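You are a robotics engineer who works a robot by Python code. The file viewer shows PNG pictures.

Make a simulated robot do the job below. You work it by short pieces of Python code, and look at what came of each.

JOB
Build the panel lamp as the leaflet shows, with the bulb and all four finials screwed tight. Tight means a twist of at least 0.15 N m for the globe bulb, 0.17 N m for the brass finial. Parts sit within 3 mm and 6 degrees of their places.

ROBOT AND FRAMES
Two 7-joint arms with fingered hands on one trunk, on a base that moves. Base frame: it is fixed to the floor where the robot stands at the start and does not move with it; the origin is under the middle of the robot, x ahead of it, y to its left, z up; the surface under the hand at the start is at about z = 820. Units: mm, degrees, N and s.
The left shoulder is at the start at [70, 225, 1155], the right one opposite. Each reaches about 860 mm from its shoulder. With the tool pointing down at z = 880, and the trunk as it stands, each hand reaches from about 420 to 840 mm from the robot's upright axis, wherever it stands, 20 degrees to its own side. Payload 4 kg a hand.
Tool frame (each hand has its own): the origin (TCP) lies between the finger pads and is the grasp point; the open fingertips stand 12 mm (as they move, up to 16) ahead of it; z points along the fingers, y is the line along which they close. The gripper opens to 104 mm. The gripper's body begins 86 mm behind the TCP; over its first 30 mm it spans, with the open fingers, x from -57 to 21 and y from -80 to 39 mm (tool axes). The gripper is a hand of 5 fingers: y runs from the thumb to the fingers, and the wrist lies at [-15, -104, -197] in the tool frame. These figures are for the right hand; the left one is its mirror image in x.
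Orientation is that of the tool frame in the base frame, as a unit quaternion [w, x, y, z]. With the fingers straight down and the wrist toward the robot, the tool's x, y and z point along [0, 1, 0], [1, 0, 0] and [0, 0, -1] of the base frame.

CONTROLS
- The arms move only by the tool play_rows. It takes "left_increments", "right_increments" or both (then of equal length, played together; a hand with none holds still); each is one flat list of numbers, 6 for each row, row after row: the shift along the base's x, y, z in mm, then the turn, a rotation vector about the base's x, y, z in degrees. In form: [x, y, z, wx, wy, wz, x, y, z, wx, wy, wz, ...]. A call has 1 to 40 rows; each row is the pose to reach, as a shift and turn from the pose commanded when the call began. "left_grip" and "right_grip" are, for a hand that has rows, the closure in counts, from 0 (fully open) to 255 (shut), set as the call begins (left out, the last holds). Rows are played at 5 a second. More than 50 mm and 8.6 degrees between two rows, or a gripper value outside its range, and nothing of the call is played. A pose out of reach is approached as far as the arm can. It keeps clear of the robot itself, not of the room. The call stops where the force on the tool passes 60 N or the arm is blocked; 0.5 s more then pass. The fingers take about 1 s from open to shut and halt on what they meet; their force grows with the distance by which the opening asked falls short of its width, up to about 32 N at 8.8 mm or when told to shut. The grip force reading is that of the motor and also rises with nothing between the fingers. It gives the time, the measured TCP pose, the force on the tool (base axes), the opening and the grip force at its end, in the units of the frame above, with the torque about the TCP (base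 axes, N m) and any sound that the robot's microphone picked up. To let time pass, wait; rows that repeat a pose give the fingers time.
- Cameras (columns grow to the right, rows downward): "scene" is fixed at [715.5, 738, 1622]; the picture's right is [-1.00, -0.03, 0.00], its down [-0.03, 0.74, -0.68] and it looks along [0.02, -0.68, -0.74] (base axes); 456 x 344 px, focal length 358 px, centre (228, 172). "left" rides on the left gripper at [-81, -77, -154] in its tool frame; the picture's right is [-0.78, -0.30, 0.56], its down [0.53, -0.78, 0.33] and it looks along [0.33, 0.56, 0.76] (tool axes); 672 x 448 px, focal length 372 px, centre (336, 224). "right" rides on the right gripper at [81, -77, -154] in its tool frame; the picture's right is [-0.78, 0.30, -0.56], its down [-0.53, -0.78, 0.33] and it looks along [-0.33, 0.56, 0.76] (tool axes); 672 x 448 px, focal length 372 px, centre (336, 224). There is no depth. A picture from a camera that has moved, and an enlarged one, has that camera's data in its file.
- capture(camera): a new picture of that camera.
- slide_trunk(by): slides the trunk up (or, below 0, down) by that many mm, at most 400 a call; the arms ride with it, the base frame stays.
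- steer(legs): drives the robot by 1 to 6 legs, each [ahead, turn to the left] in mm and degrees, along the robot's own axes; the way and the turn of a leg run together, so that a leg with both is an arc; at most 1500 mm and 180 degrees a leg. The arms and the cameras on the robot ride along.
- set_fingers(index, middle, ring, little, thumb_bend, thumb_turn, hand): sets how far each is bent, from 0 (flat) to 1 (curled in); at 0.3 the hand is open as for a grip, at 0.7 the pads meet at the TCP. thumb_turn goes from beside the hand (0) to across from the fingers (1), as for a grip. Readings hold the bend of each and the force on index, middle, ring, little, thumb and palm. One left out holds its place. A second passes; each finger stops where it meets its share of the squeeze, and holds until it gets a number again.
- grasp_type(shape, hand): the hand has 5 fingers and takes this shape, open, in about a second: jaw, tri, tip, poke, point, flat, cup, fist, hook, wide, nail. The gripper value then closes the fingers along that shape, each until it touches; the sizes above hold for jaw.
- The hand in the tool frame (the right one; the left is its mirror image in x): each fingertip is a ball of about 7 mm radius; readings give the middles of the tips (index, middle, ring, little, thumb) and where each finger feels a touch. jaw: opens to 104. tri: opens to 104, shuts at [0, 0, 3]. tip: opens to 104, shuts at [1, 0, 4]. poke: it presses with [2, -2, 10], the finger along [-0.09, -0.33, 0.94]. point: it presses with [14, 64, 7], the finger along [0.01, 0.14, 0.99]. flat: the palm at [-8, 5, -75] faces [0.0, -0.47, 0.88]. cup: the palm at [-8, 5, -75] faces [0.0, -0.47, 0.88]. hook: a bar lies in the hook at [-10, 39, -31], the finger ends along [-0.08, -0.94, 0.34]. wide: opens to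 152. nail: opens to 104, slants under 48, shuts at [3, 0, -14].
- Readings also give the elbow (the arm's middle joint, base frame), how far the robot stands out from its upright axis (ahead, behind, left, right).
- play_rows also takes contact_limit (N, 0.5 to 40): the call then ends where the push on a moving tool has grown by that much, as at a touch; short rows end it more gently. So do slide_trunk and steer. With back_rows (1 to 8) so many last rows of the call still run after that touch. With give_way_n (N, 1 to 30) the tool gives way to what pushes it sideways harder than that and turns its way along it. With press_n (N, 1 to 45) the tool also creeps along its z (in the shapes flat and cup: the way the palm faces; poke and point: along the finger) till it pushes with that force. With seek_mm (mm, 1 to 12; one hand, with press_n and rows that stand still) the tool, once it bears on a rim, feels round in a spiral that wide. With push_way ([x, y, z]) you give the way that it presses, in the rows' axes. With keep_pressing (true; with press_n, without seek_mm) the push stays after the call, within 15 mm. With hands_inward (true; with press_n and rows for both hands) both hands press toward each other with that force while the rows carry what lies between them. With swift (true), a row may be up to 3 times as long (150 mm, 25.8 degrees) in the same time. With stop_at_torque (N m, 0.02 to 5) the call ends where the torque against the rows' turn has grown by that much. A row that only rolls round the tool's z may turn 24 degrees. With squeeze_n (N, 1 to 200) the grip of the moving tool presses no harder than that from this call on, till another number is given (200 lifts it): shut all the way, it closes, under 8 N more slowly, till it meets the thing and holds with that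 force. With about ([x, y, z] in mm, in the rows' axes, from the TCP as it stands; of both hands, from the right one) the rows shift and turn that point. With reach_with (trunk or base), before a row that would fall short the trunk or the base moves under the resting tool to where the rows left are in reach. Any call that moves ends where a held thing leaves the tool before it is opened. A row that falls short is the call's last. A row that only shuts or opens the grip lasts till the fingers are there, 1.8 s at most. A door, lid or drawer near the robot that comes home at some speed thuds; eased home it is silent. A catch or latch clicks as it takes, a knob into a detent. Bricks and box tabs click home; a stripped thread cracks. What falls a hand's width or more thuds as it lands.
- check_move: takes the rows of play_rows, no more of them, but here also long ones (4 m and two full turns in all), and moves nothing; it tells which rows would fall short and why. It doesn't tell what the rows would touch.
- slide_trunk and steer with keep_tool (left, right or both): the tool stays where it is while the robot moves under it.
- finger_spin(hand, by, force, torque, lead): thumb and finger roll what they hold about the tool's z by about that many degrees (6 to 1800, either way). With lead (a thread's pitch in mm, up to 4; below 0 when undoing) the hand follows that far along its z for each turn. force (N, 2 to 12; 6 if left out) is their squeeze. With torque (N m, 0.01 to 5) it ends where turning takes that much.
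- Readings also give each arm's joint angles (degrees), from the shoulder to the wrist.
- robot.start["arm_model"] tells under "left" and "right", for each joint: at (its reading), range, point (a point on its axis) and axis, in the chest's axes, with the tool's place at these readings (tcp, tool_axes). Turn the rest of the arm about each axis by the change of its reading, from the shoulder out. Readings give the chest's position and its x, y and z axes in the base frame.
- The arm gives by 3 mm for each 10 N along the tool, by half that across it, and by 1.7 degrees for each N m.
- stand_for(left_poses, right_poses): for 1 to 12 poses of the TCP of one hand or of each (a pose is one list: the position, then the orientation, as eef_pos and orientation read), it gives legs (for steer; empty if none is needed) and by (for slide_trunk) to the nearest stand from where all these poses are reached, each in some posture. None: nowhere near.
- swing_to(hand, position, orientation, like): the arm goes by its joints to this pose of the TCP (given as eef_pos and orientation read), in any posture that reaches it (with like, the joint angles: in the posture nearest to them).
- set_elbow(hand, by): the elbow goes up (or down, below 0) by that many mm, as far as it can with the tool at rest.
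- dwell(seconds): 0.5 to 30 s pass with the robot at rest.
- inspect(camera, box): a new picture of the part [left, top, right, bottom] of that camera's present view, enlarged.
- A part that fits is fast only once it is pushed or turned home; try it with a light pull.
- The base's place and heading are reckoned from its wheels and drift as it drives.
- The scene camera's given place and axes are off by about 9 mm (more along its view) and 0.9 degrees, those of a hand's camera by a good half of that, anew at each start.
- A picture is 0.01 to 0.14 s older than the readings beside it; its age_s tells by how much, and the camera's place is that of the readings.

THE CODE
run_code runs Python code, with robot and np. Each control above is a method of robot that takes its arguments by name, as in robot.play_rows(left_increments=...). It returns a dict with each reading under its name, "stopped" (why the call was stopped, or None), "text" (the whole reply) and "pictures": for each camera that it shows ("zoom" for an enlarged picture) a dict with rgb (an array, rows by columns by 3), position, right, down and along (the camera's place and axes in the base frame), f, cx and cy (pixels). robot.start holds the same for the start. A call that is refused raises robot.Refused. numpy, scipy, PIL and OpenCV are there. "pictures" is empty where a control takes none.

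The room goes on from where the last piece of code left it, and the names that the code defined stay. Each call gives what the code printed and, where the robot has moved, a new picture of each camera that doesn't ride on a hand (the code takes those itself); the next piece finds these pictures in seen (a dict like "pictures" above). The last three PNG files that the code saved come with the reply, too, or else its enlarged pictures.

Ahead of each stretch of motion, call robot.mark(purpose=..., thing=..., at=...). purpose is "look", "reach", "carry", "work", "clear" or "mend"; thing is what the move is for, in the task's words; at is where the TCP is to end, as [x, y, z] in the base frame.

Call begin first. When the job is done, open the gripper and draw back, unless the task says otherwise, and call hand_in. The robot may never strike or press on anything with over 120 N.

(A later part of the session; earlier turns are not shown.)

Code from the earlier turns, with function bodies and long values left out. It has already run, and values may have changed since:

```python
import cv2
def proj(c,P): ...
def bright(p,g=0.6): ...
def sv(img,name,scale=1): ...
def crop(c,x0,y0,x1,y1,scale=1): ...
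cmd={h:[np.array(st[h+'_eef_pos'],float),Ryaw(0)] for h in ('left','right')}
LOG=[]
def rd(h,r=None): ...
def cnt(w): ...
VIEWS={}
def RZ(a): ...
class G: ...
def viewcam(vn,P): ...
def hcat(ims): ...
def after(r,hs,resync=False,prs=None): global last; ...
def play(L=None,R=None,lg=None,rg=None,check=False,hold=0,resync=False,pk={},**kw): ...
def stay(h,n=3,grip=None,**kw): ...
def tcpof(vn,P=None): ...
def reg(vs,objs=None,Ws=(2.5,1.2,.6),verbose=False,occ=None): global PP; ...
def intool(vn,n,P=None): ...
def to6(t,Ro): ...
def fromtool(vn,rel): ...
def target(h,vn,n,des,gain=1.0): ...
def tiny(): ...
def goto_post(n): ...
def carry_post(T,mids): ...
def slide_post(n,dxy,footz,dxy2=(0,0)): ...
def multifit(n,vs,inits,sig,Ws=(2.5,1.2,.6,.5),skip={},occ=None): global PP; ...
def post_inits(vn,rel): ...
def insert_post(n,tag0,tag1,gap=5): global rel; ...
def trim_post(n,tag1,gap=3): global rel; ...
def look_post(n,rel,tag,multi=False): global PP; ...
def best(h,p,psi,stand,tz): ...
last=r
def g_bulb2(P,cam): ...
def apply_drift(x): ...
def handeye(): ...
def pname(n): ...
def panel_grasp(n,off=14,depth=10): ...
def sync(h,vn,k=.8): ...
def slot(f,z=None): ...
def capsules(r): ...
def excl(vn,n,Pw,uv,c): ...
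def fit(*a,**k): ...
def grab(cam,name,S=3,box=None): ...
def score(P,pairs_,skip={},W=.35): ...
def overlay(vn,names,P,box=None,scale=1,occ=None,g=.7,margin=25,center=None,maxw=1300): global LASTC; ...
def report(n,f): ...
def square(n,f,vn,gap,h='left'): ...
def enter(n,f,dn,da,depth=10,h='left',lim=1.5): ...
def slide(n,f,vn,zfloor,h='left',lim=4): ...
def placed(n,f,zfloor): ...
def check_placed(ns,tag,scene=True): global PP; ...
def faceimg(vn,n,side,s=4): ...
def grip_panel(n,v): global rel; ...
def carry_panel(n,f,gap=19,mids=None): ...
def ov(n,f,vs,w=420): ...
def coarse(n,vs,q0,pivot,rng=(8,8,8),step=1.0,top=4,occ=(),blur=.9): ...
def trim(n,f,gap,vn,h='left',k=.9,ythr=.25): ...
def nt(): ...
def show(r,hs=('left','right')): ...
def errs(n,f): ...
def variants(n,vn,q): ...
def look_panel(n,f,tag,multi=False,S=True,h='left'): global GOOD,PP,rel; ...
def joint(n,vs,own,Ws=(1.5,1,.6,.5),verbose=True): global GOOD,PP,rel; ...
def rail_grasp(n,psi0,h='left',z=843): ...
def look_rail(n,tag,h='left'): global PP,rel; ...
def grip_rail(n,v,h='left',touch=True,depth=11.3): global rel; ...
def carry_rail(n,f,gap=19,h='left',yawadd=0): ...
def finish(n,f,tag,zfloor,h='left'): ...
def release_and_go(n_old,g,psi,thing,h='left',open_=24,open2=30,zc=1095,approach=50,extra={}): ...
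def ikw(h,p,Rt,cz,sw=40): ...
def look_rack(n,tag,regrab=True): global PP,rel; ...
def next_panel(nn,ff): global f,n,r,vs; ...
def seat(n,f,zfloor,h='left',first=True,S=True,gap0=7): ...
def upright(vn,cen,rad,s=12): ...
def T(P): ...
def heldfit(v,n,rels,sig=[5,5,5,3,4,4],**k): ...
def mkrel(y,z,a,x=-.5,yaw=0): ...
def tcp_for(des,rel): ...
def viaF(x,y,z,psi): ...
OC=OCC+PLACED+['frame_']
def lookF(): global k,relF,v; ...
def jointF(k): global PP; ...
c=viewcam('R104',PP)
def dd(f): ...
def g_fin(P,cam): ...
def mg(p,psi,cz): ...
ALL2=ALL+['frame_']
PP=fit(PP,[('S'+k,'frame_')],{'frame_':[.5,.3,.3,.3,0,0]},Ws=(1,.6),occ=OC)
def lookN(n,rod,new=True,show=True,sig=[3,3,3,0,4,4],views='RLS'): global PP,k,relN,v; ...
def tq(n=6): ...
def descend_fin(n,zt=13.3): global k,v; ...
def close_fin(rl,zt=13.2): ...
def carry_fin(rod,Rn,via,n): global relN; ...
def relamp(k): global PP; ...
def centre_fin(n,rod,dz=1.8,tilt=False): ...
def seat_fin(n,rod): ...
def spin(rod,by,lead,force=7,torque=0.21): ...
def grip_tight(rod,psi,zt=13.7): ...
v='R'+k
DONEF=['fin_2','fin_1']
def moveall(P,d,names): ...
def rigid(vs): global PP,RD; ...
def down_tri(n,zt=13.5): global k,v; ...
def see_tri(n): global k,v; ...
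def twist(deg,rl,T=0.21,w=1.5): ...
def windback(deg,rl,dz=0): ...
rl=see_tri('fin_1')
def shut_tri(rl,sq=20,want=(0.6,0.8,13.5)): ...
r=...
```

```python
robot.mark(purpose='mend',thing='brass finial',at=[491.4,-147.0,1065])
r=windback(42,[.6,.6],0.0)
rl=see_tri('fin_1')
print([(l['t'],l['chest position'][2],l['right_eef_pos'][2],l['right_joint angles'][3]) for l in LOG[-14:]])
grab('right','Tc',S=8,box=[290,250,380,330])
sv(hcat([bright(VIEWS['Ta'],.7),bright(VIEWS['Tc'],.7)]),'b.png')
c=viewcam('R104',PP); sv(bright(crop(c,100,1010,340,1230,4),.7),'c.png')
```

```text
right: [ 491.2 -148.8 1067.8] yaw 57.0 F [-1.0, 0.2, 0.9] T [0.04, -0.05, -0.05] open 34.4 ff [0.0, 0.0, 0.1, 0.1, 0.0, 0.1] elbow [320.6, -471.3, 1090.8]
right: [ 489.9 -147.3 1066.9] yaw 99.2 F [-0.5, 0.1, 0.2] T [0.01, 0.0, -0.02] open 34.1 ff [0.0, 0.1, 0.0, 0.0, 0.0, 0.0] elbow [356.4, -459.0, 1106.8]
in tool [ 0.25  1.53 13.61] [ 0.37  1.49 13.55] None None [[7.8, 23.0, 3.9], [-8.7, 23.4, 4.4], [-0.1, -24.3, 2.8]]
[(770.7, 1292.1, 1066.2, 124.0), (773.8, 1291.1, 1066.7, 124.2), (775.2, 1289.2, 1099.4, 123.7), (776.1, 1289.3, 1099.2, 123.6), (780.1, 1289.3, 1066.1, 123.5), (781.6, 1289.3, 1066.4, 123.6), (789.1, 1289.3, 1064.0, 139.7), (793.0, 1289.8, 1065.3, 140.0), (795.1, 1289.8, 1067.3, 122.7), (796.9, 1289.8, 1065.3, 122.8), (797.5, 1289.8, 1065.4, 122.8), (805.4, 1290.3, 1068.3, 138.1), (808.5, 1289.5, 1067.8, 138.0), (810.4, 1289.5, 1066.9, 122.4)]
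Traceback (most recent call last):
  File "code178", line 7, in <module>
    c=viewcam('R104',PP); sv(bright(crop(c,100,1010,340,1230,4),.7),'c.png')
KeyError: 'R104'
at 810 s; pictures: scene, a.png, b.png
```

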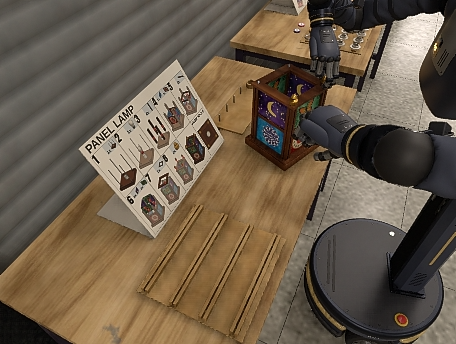

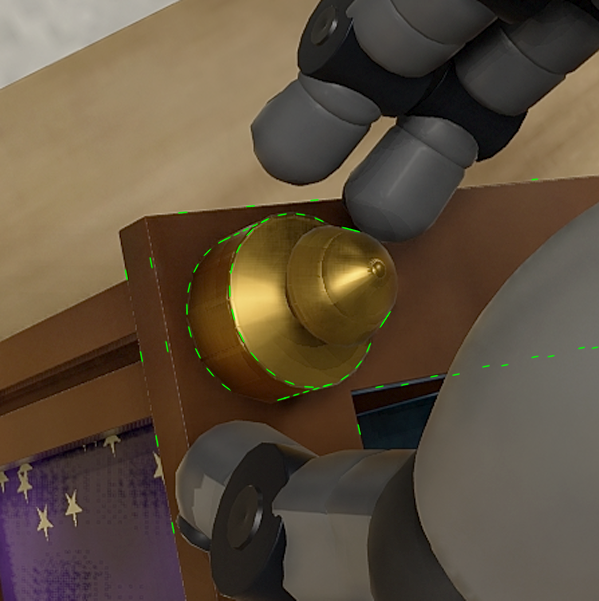

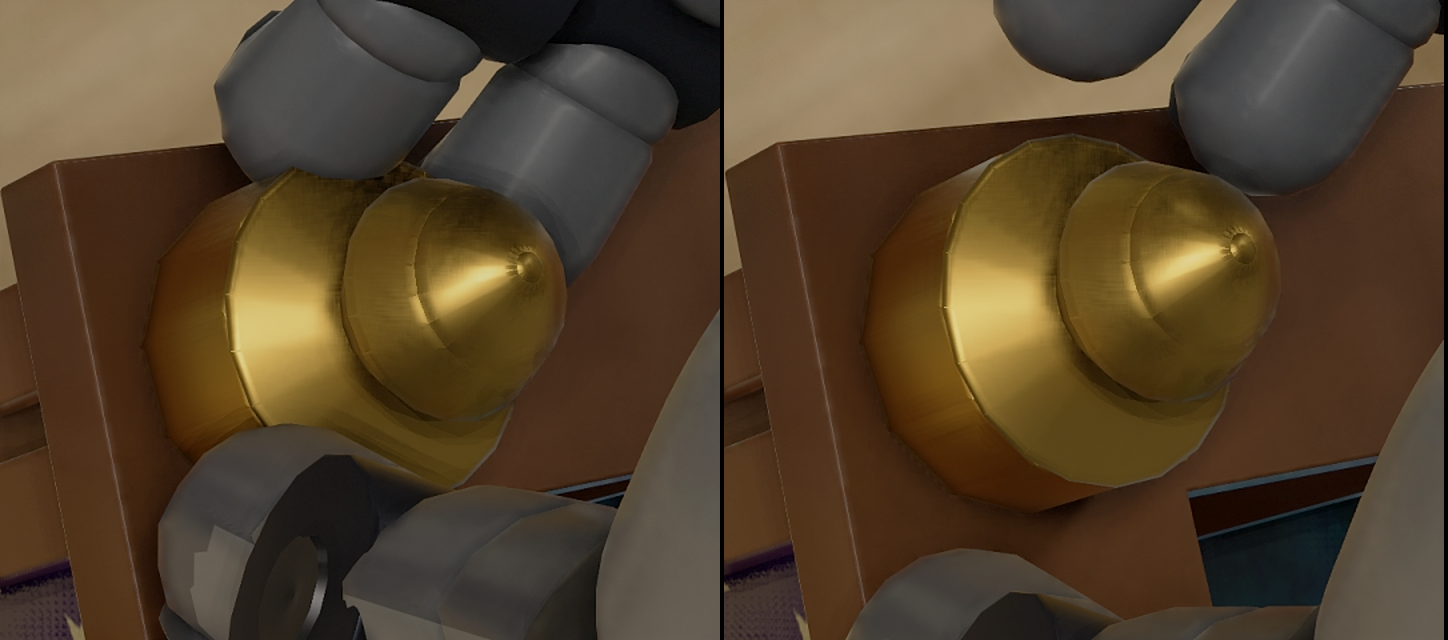

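```python
from scipy.ndimage import map_coordinates, gaussian_filter
def unwrap(vn,n,z,P,r0=10.3,r1=13.2,th=np.arange(0,360,.5)):
    c=viewcam(vn,P); t=P[n][:3]; rr=np.arange(r0,r1,.03)
    Pw=np.stack([t[0]+rr[:,None]*np.cos(np.radians(th)),t[1]+rr[:,None]*np.sin(np.radians(th)),np.full((len(rr),len(th)),t[2]+z)],-1)
    uv=proj(c,Pw.reshape(-1,3)).reshape(len(rr),len(th),2)
    return np.stack([map_coordinates(c['rgb'][...,j].astype(float),[uv[...,1]-.5,uv[...,0]-.5],order=1) for j in range(3)],-1).astype(np.uint8)
def facets(vns,n,th=np.arange(120,360,.2)):
    rows_=[]
    for vn in vns:
        Pq=dict(PP); 
        if 'v_'+vn not in Pq: Pq['v_'+vn]=PP['v_'+v].copy()
        Pq=fit(Pq,[(vn,n)],{n:[1.5,1.5,.2,0,0,0]},Ws=(2.5,1.5,.8,.5),occ=[n],verbose=False)
        for z in (0,PP['find'][1]):
            im=bright(unwrap(vn,n,z,Pq,th=th),.55).copy(); cv2.putText(im,vn,(2,12),0,.45,(255,255,255))
            for a in range(int(th[0]),int(th[-1]),10): x=int((a-th[0])/(th[1]-th[0])); im[-(8 if a%30==0 else 3):,x]=(0,255,0)
            rows_.append(im)
    return np.concatenate(rows_,0)
print(list(VIEWS))
sv(facets(['R124','R125','R127','R128','Tc'],'fin_1'),'a.png')
```

```text
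['R0', 'L0', 'S1', 'R114', 'L114', 'S114', 'R115', 'L115', 'S115', 'R116', 'L116', 'S116', 'Ta', 'Tb', 'R117', 'S117', 'R118', 'R119', 'L119', 'S119', 'R120', 'L120', 'S120', 'R121', 'L121', 'S121', 'R122', 'L122', 'S122', 'R123', 'L123', 'S123', 'R124', 'L124', 'S124', 'R125', 'R126', 'R127', 'R128', 'Tc']
at 810 s; pictures: a.png
```

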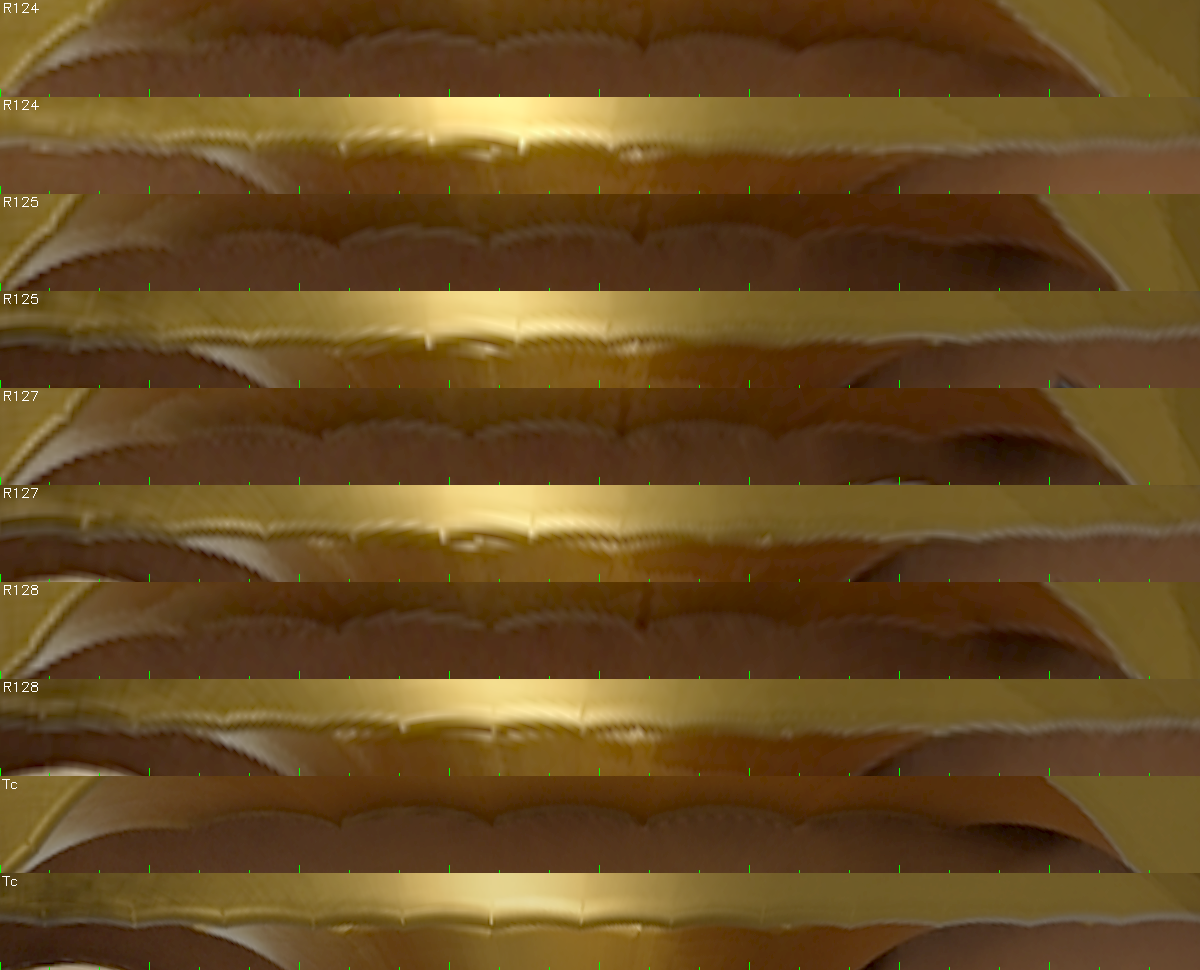

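```python
Pold=moveall(PP,[-1.5,.2,-.28],['fin_1','fin_2','lamp_'])
def facets2(items,th):
    rows_=[]
    for vn,n,P in items:
        Pq=dict(P)
        if 'v_'+vn not in Pq: Pq['v_'+vn]=np.zeros(6)
        Pq=fit(Pq,[(vn,n)],{n:[1.5,1.5,.2,0,0,0]},Ws=(2.5,1.5,.8,.5),occ=[n],verbose=False)
        for z in (0,PP['find'][1]):
            im=bright(unwrap(vn,n,z,Pq,th=th),.55).copy(); cv2.putText(im,vn,(2,12),0,.45,(255,255,255))
            for a in range(int(th[0]),int(th[-1]),10): x=int((a-th[0])/(th[1]-th[0])); im[-(8 if a%30==0 else 3):,x]=(0,255,0)
            rows_.append(im)
    return np.concatenate(rows_,0)
sv(facets2([('R122','fin_1',Pold),('R124','fin_1',PP)],np.arange(120,360,.2)),'a.png')
cl=viewcam('L124',PP); uv=proj(cl,PP['fin_2'][:3]+[0,0,10]); u0=uv[0]/4+336; v0=uv[1]/4
grab('left','Lf',S=12,box=[int(u0-28),int(v0-28),int(u0+28),int(v0+28)]); PP['v_Lf']=PP['v_L124'].copy()
sv(facets2([('R115','fin_2',dict(Pold,fin_2=Pold['fin_2']+[0,0,2.4,0,0,0])),('R116','fin_2',Pold),('Lf','fin_2',PP)],np.arange(30,300,.2)),'b.png')
sv(bright(VIEWS['Lf'],.7),'c.png')
```

```text
at 810 s; pictures: a.png, b.png, c.png
```

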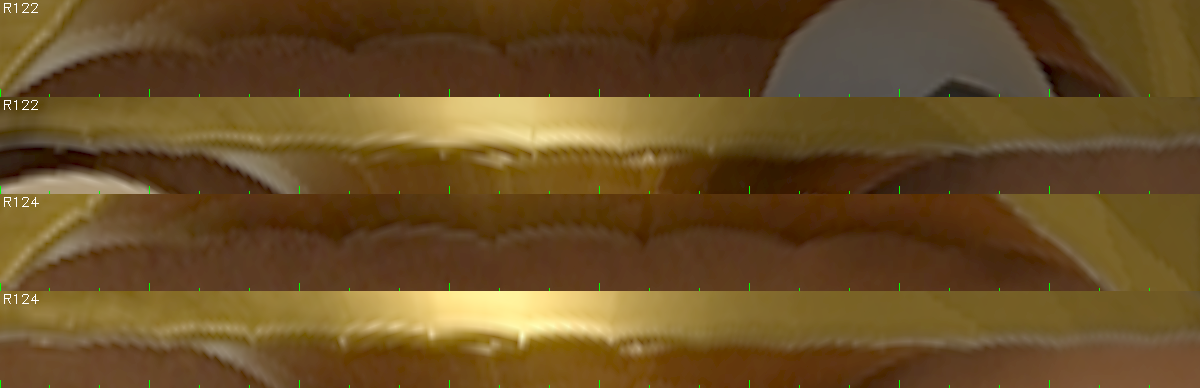

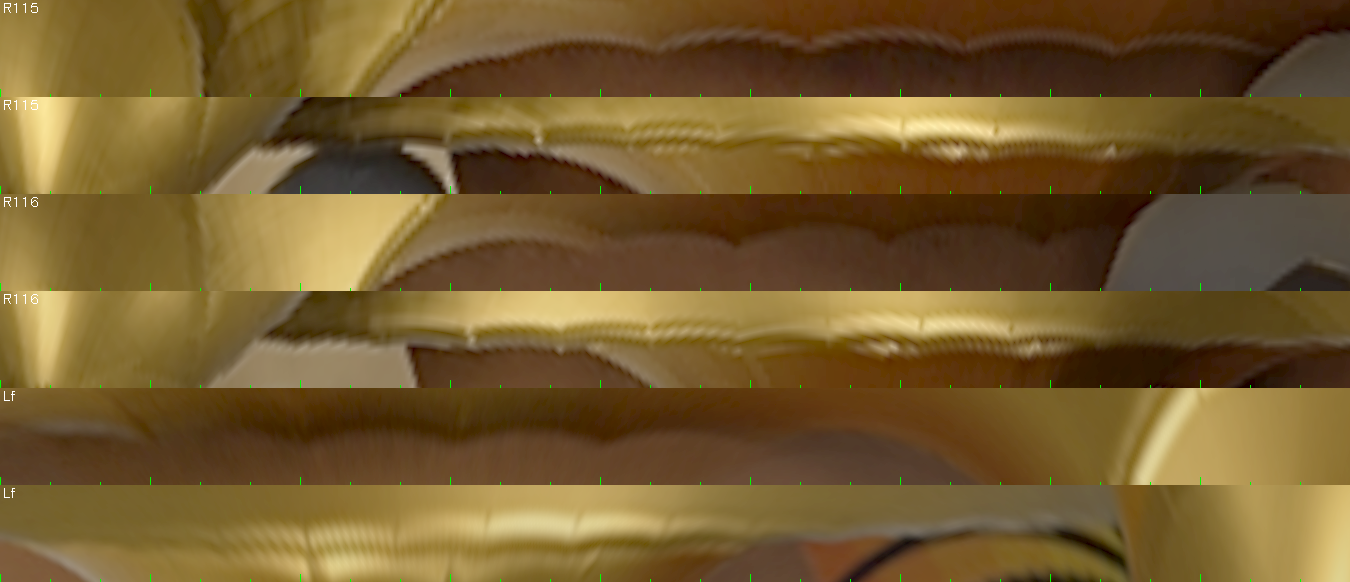

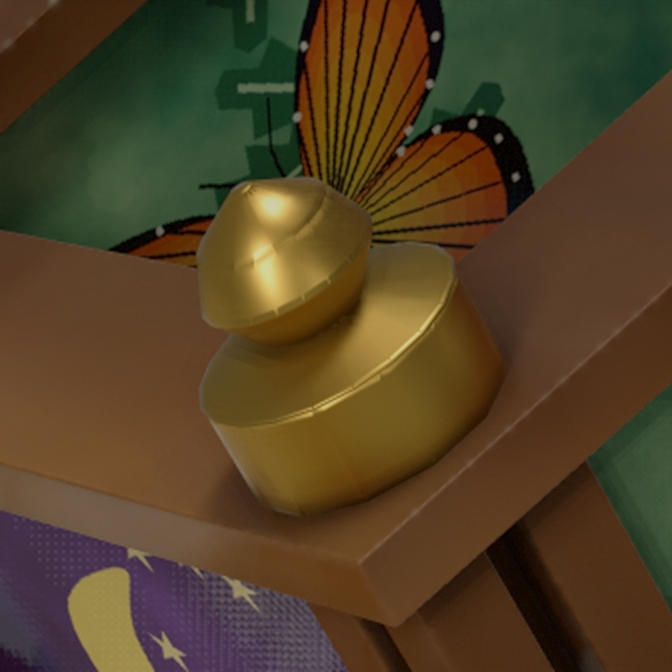

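```python
robot.mark(purpose='work',thing='brass finial',at=[491.4,-147.0,1065])
d=cmd['right'][1]@(rl-np.array([0.5,1.0,12.4])); print(d)
r=play(R=[(cmd['right'][0]+d,None,2)],pk=dict(ease=.3),hold=1)
r=stay('right',3,grip=255,squeeze_n=20)
print([r['right_fingertips'][i] for i in (0,1,4)],r.get('right_touch'),r['right_mean force'])
rl=see_tri('fin_1')
```

```text
[ 0.05  0.5  -1.15]
right: [ 491.4 -147.5 1065.3] yaw 99.2 F [0.0, 0.2, 0.2] T [0.01, 0.04, -0.01] open 34.1 ff [0.0, 0.0, 0.0, 0.1, 0.0, 0.1] elbow [353.3, -459.3, 1105.2]
right: [ 492.1 -147.8 1064.5] yaw 98.9 F [1.8, -0.6, -1.3] T [0.12, -0.07, 0.03] open 13.9 ff [5.8, 8.6, 0.0, 0.1, 11.5, 0.0] elbow [353.3, -459.3, 1105.2]
[[9.2, 12.0, 2.6], [-8.3, 12.4, 3.3], [1.0, -12.2, 2.5]] [[7.4, 10.8, 3.3], [-5.4, 10.9, 10.5], None, None, [1.1, -10.6, 0.9]] [0.34, 0.27, -0.06]
in tool [ 0.72  1.41 12.05] [ 0.76  1.34 12.1 ] None [[7.4, 10.8, 3.3], [-5.4, 10.9, 10.5], None, None, [1.1, -10.6, 0.9]] [[9.2, 12.0, 2.6], [-8.3, 12.4, 3.3], [1.0, -12.2, 2.5]]
at 813 s; pictures: scene, a.png
```

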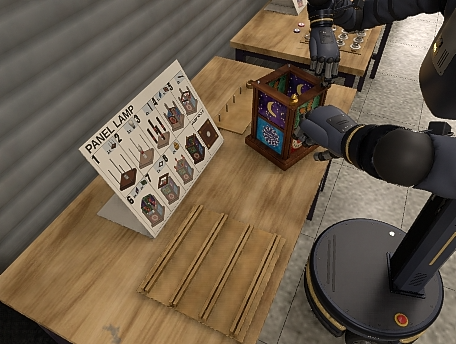

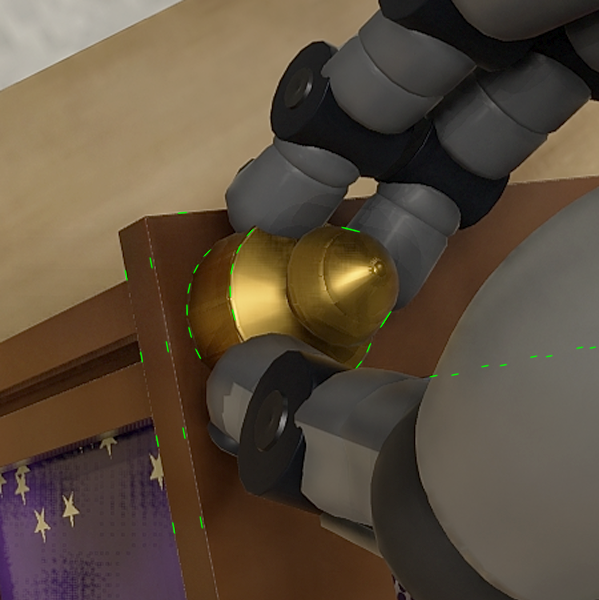

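```python
print(last['right_grasp_force'])
r=twist(34,[.7,1.2])
print(r['right_grasp_force'])
x=tq(4); print(x['right_finger forces'],x['right_touch'])
rl=see_tri('fin_1')
sv(facets2([('R128','fin_1',PP),(v,'fin_1',PP)],np.arange(90,330,.2)),'b.png')
```

```text
13.9
right: [ 494.7 -148.4 1069. ] yaw 64.9 F [8.3, -2.7, 1.3] T [-0.18, -0.03, 0.04] open 3.6 ff [13.6, 0.1, 0.0, 0.0, 27.1, 0.1] elbow [327.3, -471.6, 1095.2]
None [[6.7, 13.5, 4.4], [-9.1, 0.1, 0.1], [-0.2, -5.7, 1.3]] [[7.5, 14.1, 3.8], None, None, None, [-0.2, -5.0, 3.8]] []
20.2
torque [-0.17 -0.05 -0.  ] +- [0.03 0.01 0.04] force [ 8.18 -2.52  1.98]
[15.9, 0.0, 0.0, 0.0, 23.6, 0.0] [[8.8, 14.1, 4.6], None, None, None, [-0.6, -4.3, 3.9]]
in tool [ 6.23  0.78 14.49] [ 6.15 -0.04 14.52] None [[7.5, 14.1, 3.8], None, None, None, [-0.2, -5.0, 3.8]] [[6.7, 13.5, 4.4], [-9.1, 0.1, 0.1], [-0.2, -5.7, 1.3]]
at 820 s; pictures: scene, a.png, b.png
```

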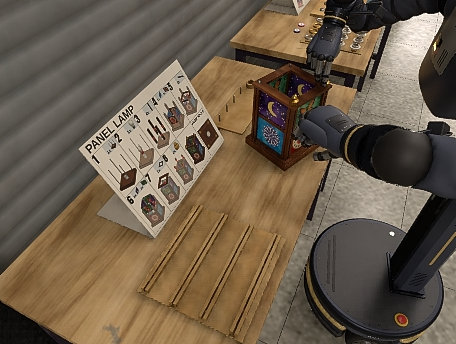

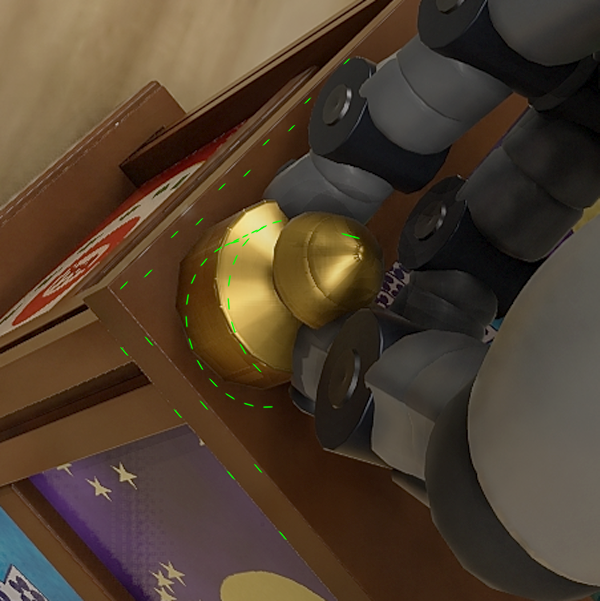

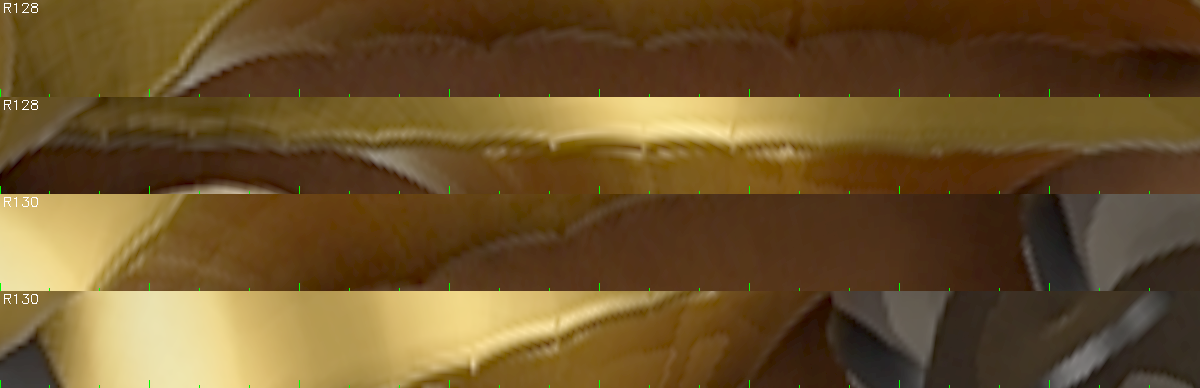

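```python
robot.mark(purpose='mend',thing='brass finial',at=[489,-146,1066])
r=stay('right',3,grip=cnt(40),squeeze_n=8)
p0,R0=cmd['right']
r=play(R=[(p0+[0,0,12],None,8),(p0+[0,0,35],97,8)],pk=dict(w=7.5,ease=1.5))
r=robot.grasp_type(shape='tip',hand='right'); after(r,['right'])
k=nt(); v='R'+k
grab('right',v); grab('left','L'+k,S=4,box=[336,0,672,300]); grab('scene','S'+k,S=6,box=[228,30,372,180])
sv(overlay('S'+k,ALL2+DONEF,PP,occ=OC+DONEF),'a.png')
```

```text
right: [ 493.6 -148.  1067.8] yaw 65.2 F [-0.3, 0.7, 0.4] T [-0.04, -0.05, 0.01] open 39.9 ff [0.0, 0.0, 0.0, 0.0, 0.0, 0.0] elbow [326.4, -470.6, 1093.7]
right: [ 491.2 -146.5 1100.8] yaw 97.0 F [0.1, -0.1, 0.2] T [-0.02, 0.0, 0.01] open 39.9 ff [0.0, 0.0, 0.0, 0.1, 0.0, 0.0] elbow [369.0, -456.6, 1119.8]
right: [ 491.2 -146.5 1100.7] yaw 96.9 F [-0.9, 0.7, 0.6] T [0.0, 0.0, 0.0] open 93.8 ff [0.0, 0.2, 0.0, 0.0, 0.0, 0.0] elbow [369.0, -456.6, 1119.8]
at 826 s; pictures: scene, a.png
```

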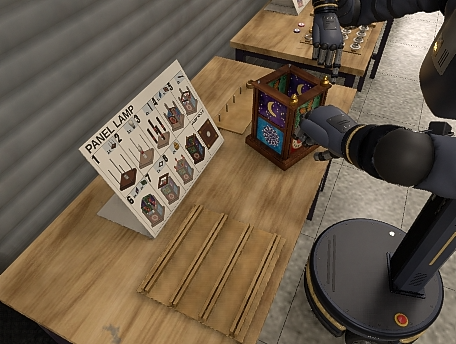

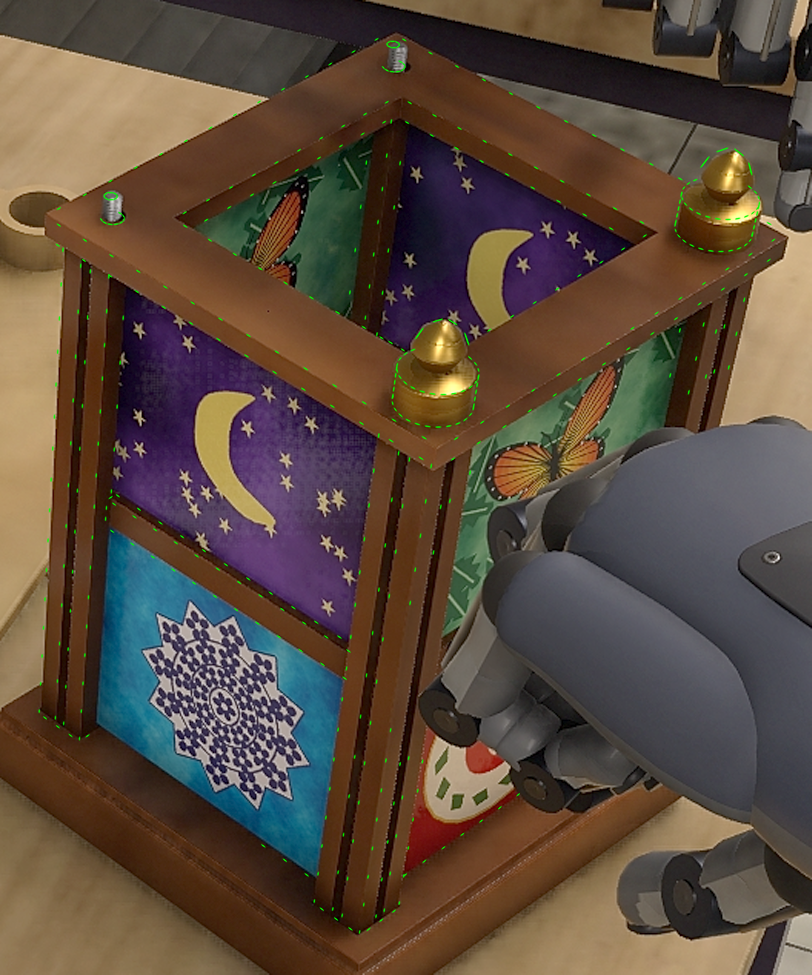

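```python
Pb=dict(PP)
rigid('S'+k)
oc=OC+DONEF
reg([v,'L'+k],ALL2+DONEF,occ=oc,Ws=(4,2.5,1.2,.6,.5)); print(PP['v_'+v],PP['v_L'+k])
sv(facets2([('R128','fin_1',Pb),(v,'fin_1',PP)],np.arange(90,330,.2)),'a.png')
# enlarged side views of both finials from the left hand's camera and the scene camera
ims=[]
for n in DONEF:
    cl=viewcam('L'+k,PP); uv=proj(cl,PP[n][:3]+[0,0,10]); u0=uv[0]/4+336; v0=uv[1]/4
    grab('left','Lf'+n,S=12,box=[int(u0-26),int(v0-26),int(u0+26),int(v0+26)]); PP['v_Lf'+n]=PP['v_L'+k].copy()
    ims.append(overlay('Lf'+n,[n,'frame_'],PP,box=[0,0,624,624],occ=oc))
sv(hcat(ims),'b.png')
```

```text
frame_ [-0.47  0.61 -0.92]; lamp_ [-0.59  0.21 -0.79]; post_1 [-0.4 -0.8  0. ]; post_2 [0.47 0.19 0.  ]; post_3 [-1.34  0.31  0.  ]; post_4 [-1.31  0.1   0.  ]; fin_2 [0.84 0.53 0.  ]; fin_1 [-0.26  2.11  0.  ]; 
-> [-0.54  0.44 -0.83]
frame_ [ 0.11  0.17 -0.1 ]; lamp_ [-0.07 -0.22  0.02]; post_1 [ 0.01 -0.67  0.  ]; post_2 [-0.36  0.12  0.  ]; post_3 [-0.67 -0.6   0.  ]; post_4 [ 0.44 -0.2   0.  ]; fin_2 [0.07 0.1  0.  ]; fin_1 [0.28 0.36 0.  ]; 
-> [-0.    0.01 -0.01]
S131/frame_ 143/154 0.19
  frame_ [ 581.94 -146.19 1044.94   43.75   -0.      0.05] +- [0.08 0.09 0.08]
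[ 582.6  -146.33  850.93   43.89    0.01    0.06] {'far': array([ 674.8 , -148.15, 1059.78]), 'left': array([ 584.58,  -54.38, 1059.89]), 'near': array([ 490.81, -144.6 , 1059.96]), 'right': array([ 581.03, -238.37, 1059.85])}
[-0.01 -0.07  1.22 -0.2  -0.16 -0.03] [-1.11 -0.02  0.59 -0.12 -0.05 -0.02]
at 826 s; pictures: a.png, b.png
```

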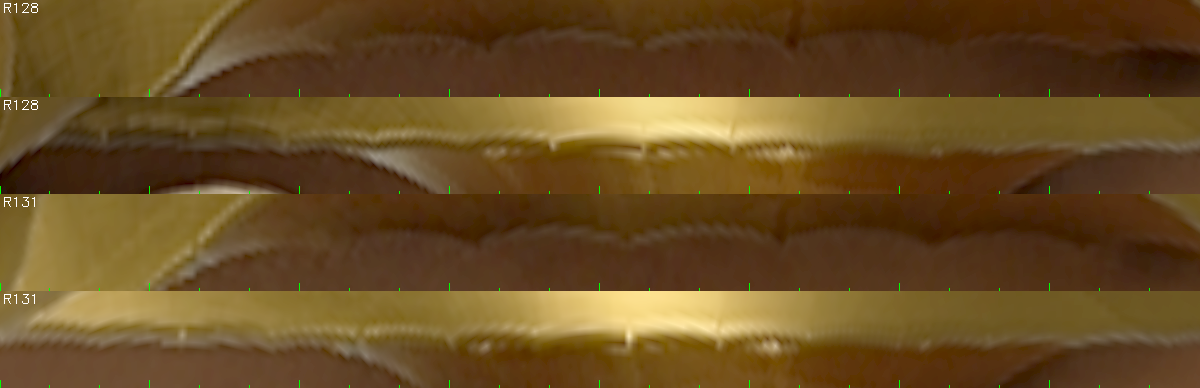

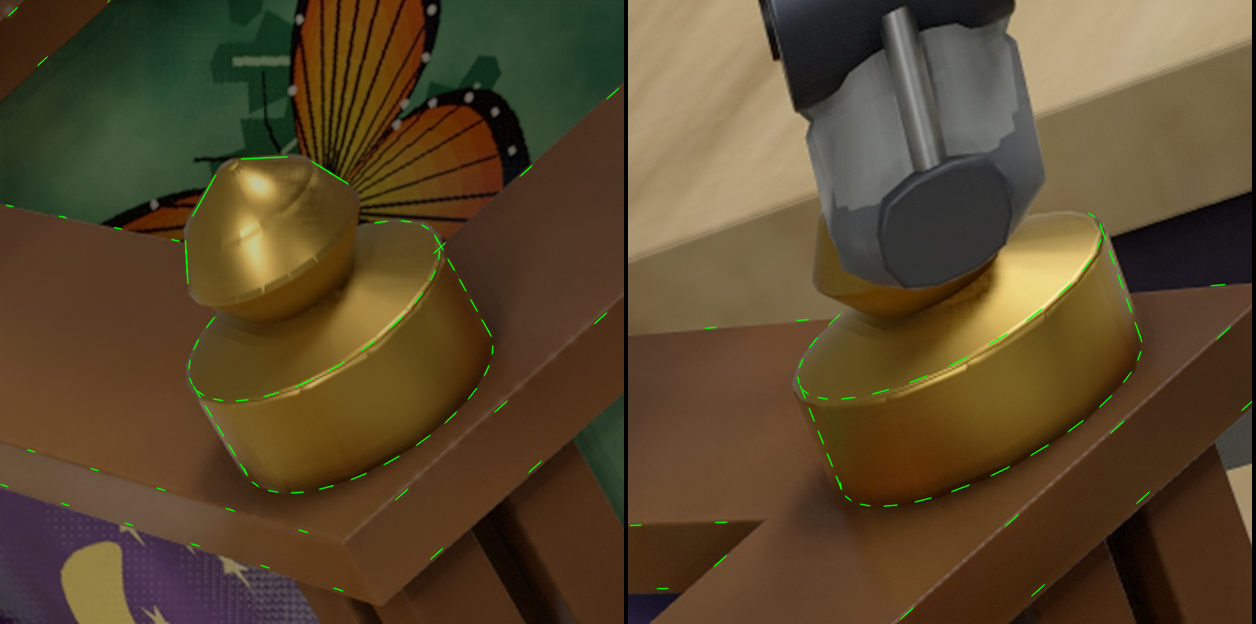

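```python
def down_tip(n,zt=13.4,want=(0.4,-0.2)):
    p,Rm=tcpof(v); t=PP[n][:3]
    w=t-cmd['right'][1]@[want[0],want[1],0]+[0,0,zt]
    tg=cmd['right'][0]+(w-p)
    r=play(R=[(tg+[0,0,20],None,4),(tg,None,5)],rg=cnt(32),hold=2,contact_limit=3,squeeze_n=12)
    return see_tri(n)
robot.mark(purpose='reach',thing='brass finial',at=[490.8,-144.6,1065.8])
rl=down_tip('fin_1')
```

```text
right: [ 490.4 -145.  1065.6] yaw 96.9 F [0.1, -0.4, -1.2] T [-0.03, -0.04, 0.02] open 31.4 ff [0.0, 0.0, 0.0, 0.0, 0.0, 0.0] elbow [358.8, -458.5, 1103.2]
in tool [ 1.36  0.09 13.1 ] [ 1.4   0.02 13.02] None None [[-0.4, 22.7, 4.5], [-8.1, -4.1, -46.9], [0.1, -24.1, 3.7]]
at 830 s; pictures: scene, a.png
```

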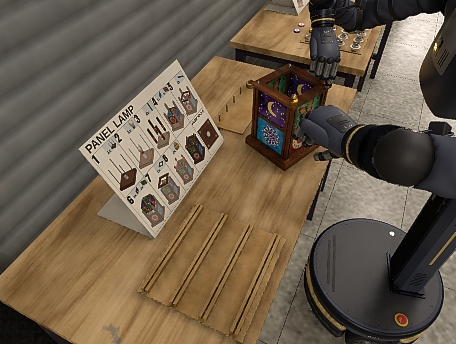

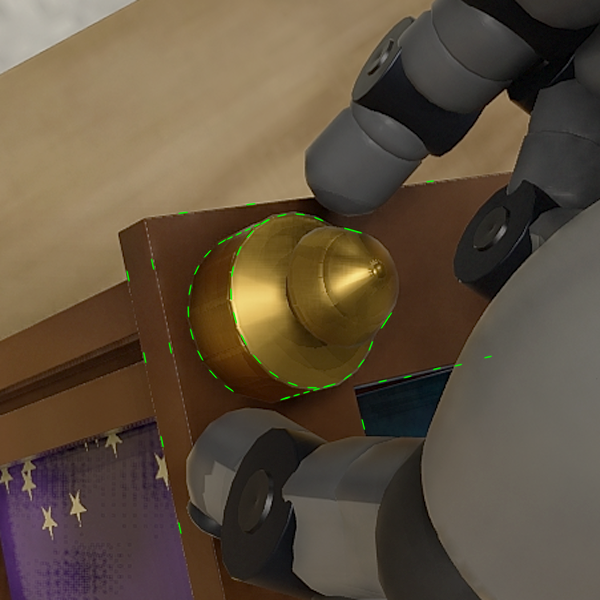

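```python
d=cmd['right'][1]@(rl-np.array([0.4,0.0,13.1])); 
r=play(R=[(cmd['right'][0]+d,None,2)],pk=dict(ease=.3),hold=1)
r=spin('near',200,0.1,force=10,torque=0.21)
rl=see_tri('fin_1')
sv(facets2([('R131','fin_1',PP),(v,'fin_1',PP)],np.arange(90,330,.2)),'b.png')
```

```text
right: [ 489.  -144.2 1067.1] yaw 96.9 F [0.6, 0.9, 0.1] T [0.02, -0.03, -0.03] open 31.4 ff [0.0, 0.0, 0.1, 0.0, 0.0, 0.0] elbow [352.3, -459.7, 1104.9]
right: [ 486.3 -128.8 1068.1] yaw -177.2 F [-1.1, 2.4, 0.3] T [0.0, 0.0, 0.04] open 0.0 ff [1.8, 0.0, 0.0, 0.0, 2.1, 0.0] elbow [467.1, -388.1, 1194.5]
   t 863.0 STOP the grip shut on nothing {'fingers rolled': 151.0, 'strokes': 4}
['t: 863.0', 'fingers rolled: 151.0', 'strokes: 4', 'stopped: the grip shut on nothing'] [0.7, 6.2, 5.3] [-1.9, -6.5, 3.1]
in tool [16.63 -3.1  15.36] [16.63 -3.1  15.36] the grip shut on nothing [[3.8, 2.7, 4.0], None, None, None, [3.4, -4.1, 3.0]] [[0.7, 6.2, 5.3], [-8.9, -3.6, -46.7], [-1.9, -6.5, 3.1]]
at 863 s; pictures: scene, a.png, b.png
```

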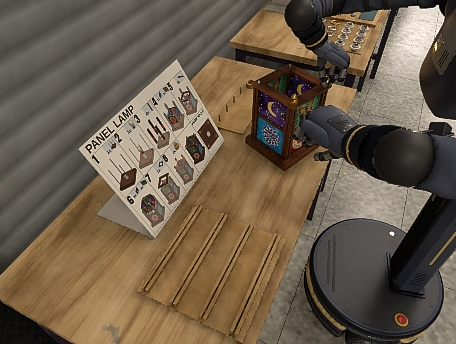

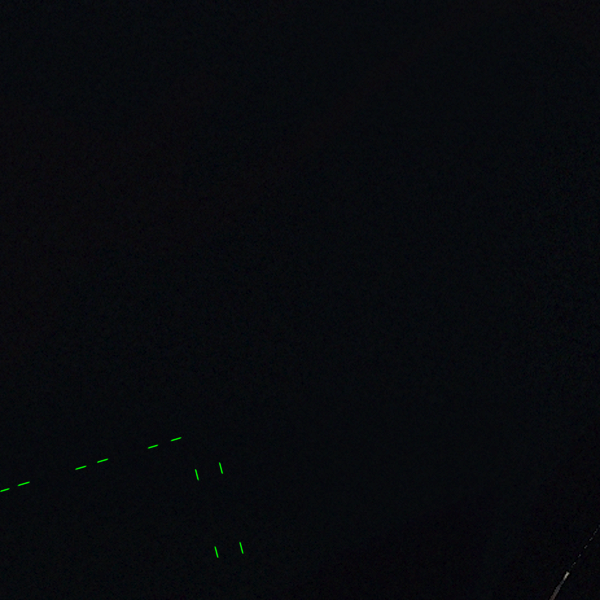

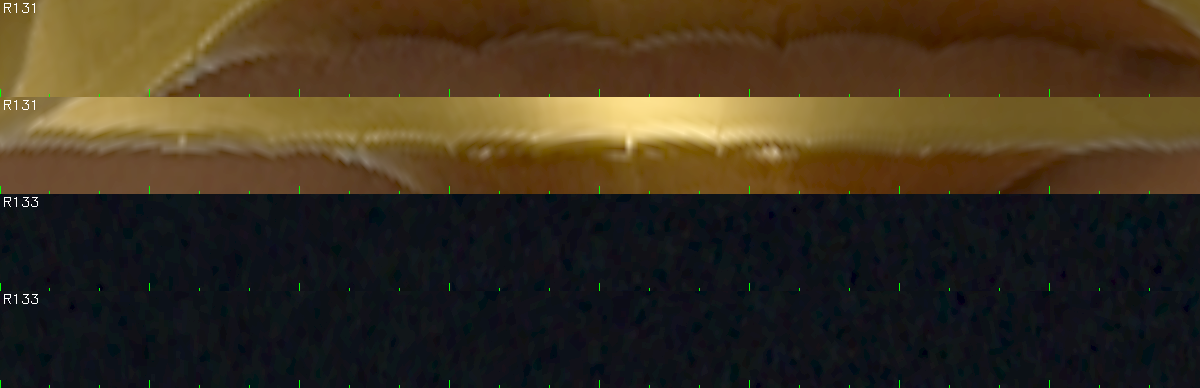

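```python
print(r['text'])
grab('left','L'+k,S=4,box=[336,0,672,300]); grab('scene','S'+k,S=6,box=[228,10,400,180])
sv(overlay('S'+k,ALL2+DONEF,PP,box=[0,0,1032,1020],occ=oc),'a.png')
sv(overlay('L'+k,ALL2+DONEF,PP,box=[0,0,1344,1200],scale=.9,occ=oc),'b.png')
sv(bright(VIEWS[v],.6),'c.png',scale=.4)
```

```text
t: 863.0
left_eef_pos: [584.4, 241.4, 1171.6]
left_orientation: [0.212, 0.946, 0.238, 0.055]
left_contact_force: [0.0, 0.1, -0.8]
left_mean force: [0.16, -0.13, 0.05]
left_wrist_torque: [0.03, -0.01, -0.01]
left_opening: 23.1
left_grasp_force: 0.2
left_shape: tri
left_bend: [0.6, 0.61, 0.95, 0.96, 0.61, 1.0]
left_finger forces: [0.0, 0.0, 0.0, 0.0, 0.1, 0.0]
left_fingertips: [[-8.3, 19.3, 3.6], [7.9, 18.4, 4.0], [25.3, -6.5, -55.4], [35.7, -7.3, -61.7], [0.2, -20.9, 3.2]]
left_joint angles: [64.5, 110.6, -68.1, 125.3, 149.8, -39.9, -65.2]
left_elbow: [229.4, 523.8, 1341.0]
right_eef_pos: [486.3, -128.8, 1068.1]
right_orientation: [-0.003, 0.724, -0.689, 0.0]
right_contact_force: [-1.1, 2.4, 0.3]
right_mean force: [-3.03, 4.62, 0.53]
right_wrist_torque: [0.0, 0.0, 0.04]
right_opening: 0.0
right_grasp_force: 9.1
right_shape: tip
right_bend: [0.68, 0.93, 0.95, 0.96, 0.7, 1.0]
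right_finger forces: [1.8, 0.0, 0.0, 0.0, 2.1, 0.0]
right_fingertips: [[0.7, 6.2, 5.3], [-8.9, -3.6, -46.7], [-25.2, -7.3, -55.8], [-35.6, -9.1, -62.3], [-1.9, -6.5, 3.1]]
right_touch: [[3.8, 2.7, 4.0], -, -, -, [3.4, -4.1, 3.0]]
right_joint angles: [70.6, 18.6, -71.9, 102.6, 111.6, -115.8, -100.3]
right_elbow: [467.1, -388.1, 1194.5]
trunk travel left (down, up): [-786.0, 154.0]
robot x, y, heading: [149.4, -11.8, -9.8]
stands out: [503.0, 270.0, 606.0, 377.0]
chest position: [151.3, -13.2, 1290.8]
chest axes: [[0.9852, -0.1713, 0.0002], [0.1713, 0.9852, -0.0006], [-0.0001, 0.0007, 1.0]]
fingers rolled: 151.0
strokes: 4
stopped: the grip shut on nothing
at 863 s; pictures: a.png, b.png, c.png
```

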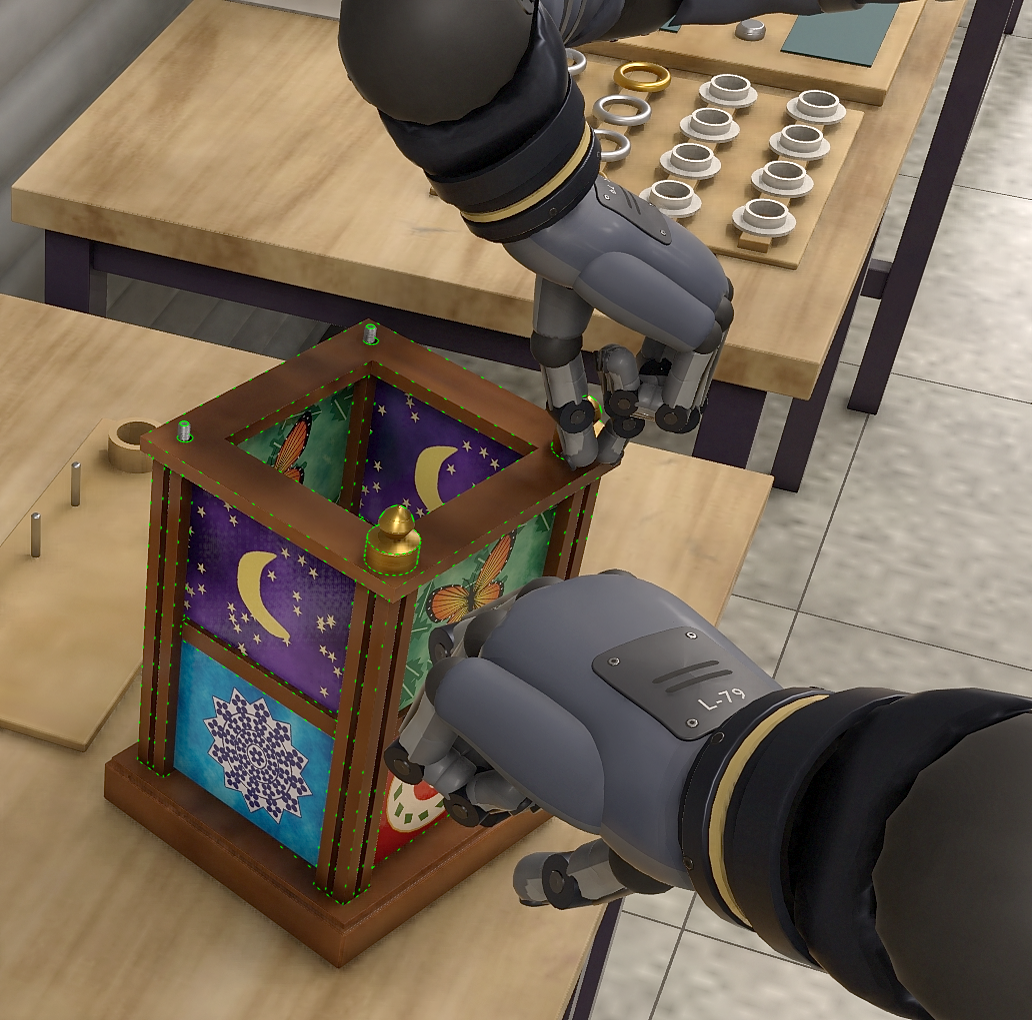

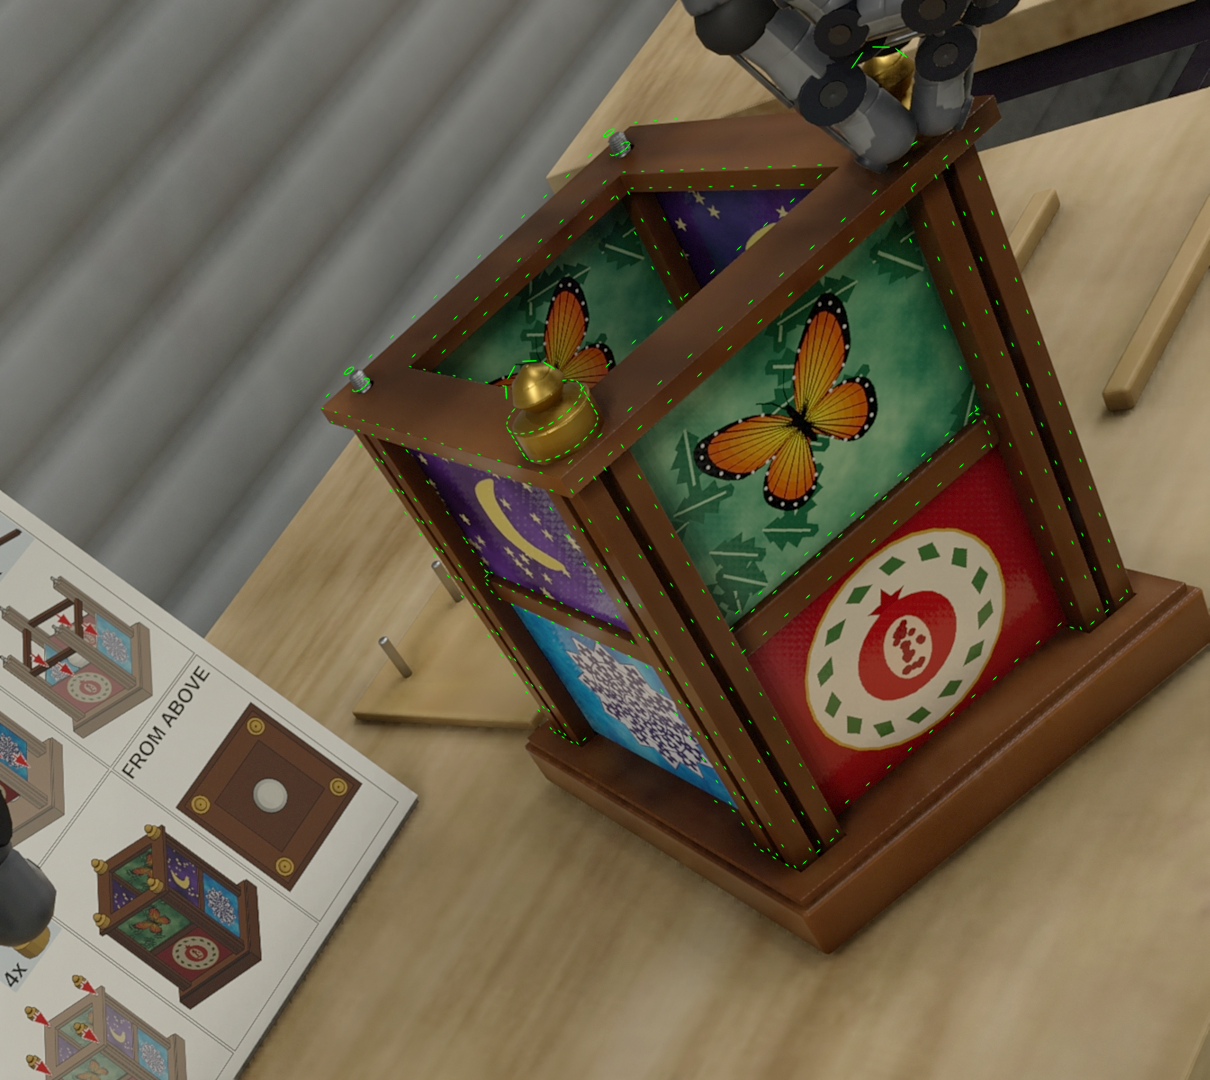

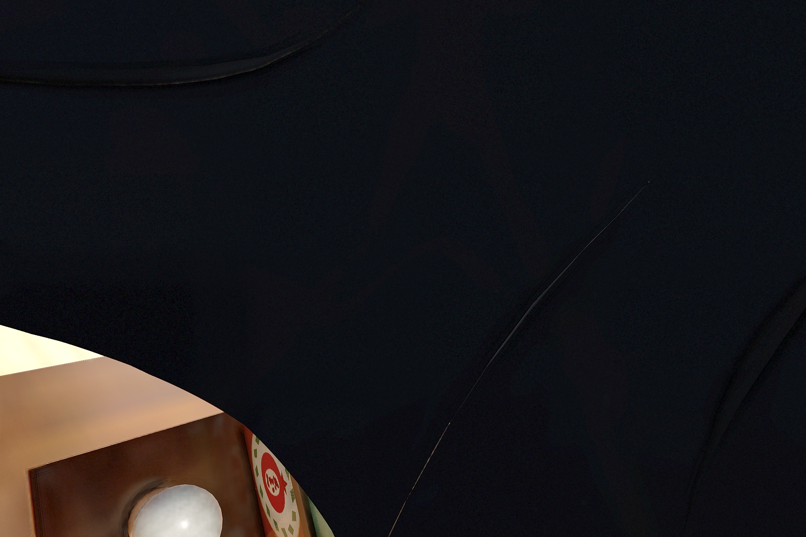

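```python
print(robot.check_move(right_increments=[0.]*6)['text'][:600])
print([(j['range']) for j in robot.start['arm_model']['right']['joints']] if 'joints' in robot.start['arm_model']['right'] else robot.start['arm_model']['right'])
p0,R0=rd('right'); cmd['right']=[p0.copy(),R0.copy()]
WP=[(p0+[0,7,10],176,4),(p0+[2,7,34],150,8),([490.8,-144.6,1104],97,10)]
play(R=WP,check=True); tiny()
```

```text
every row is in reach
right fingertips at the last pose, as now bent (base frame): [[481.0, -132.0, 1061.0], [490.0, -122.0, 1113.0], [492.0, -106.0, 1123.0], [493.0, -94.0, 1129.0], [493.0, -128.0, 1064.0]]
{'at': [52.79, 42.39, -13.08, 115.53, 49.61, -114.41, 29.01], 'range': [[-66.0, 170.0], [-23.0, 147.0], [-147.0, 147.0], [2.0, 144.0], [-164.0, 164.0], [-115.0, 115.0], [-172.0, 172.0]], 'point': [[69.8, -154.9, 0.1], [69.8, -224.9, 0.1], [128.0, -291.7, -44.1], [278.1, -444.1, -133.5], [333.3, -411.0, -55.4], [415.0, -318.0, 115.2], [448.1, -318.0, 71.3]], 'axis': [[0.0, -1.0, 0.0001], [-0.6045, 0.0, -0.7966], [0.5883, -0.6742, -0.4464], [-0.3864, -0.7193, 0.5773], [0.3874, 0.4414, 0.8094], [0.3871, -0.8747, 0.2917], [0.6018, 0.0, -0.7987]], 'slides': [False, False, False, False, False, False, False], 'tcp': [519.4, -303.0, -82.1], 'tool_axes': [[0.0002, 1.0, 0.0001], [1.0, -0.0002, -0.0001], [-0.0001, 0.0001, -1.0]]}
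16 rows: ['every row is in reach']
at 863 s; pictures: scene, a.png
```

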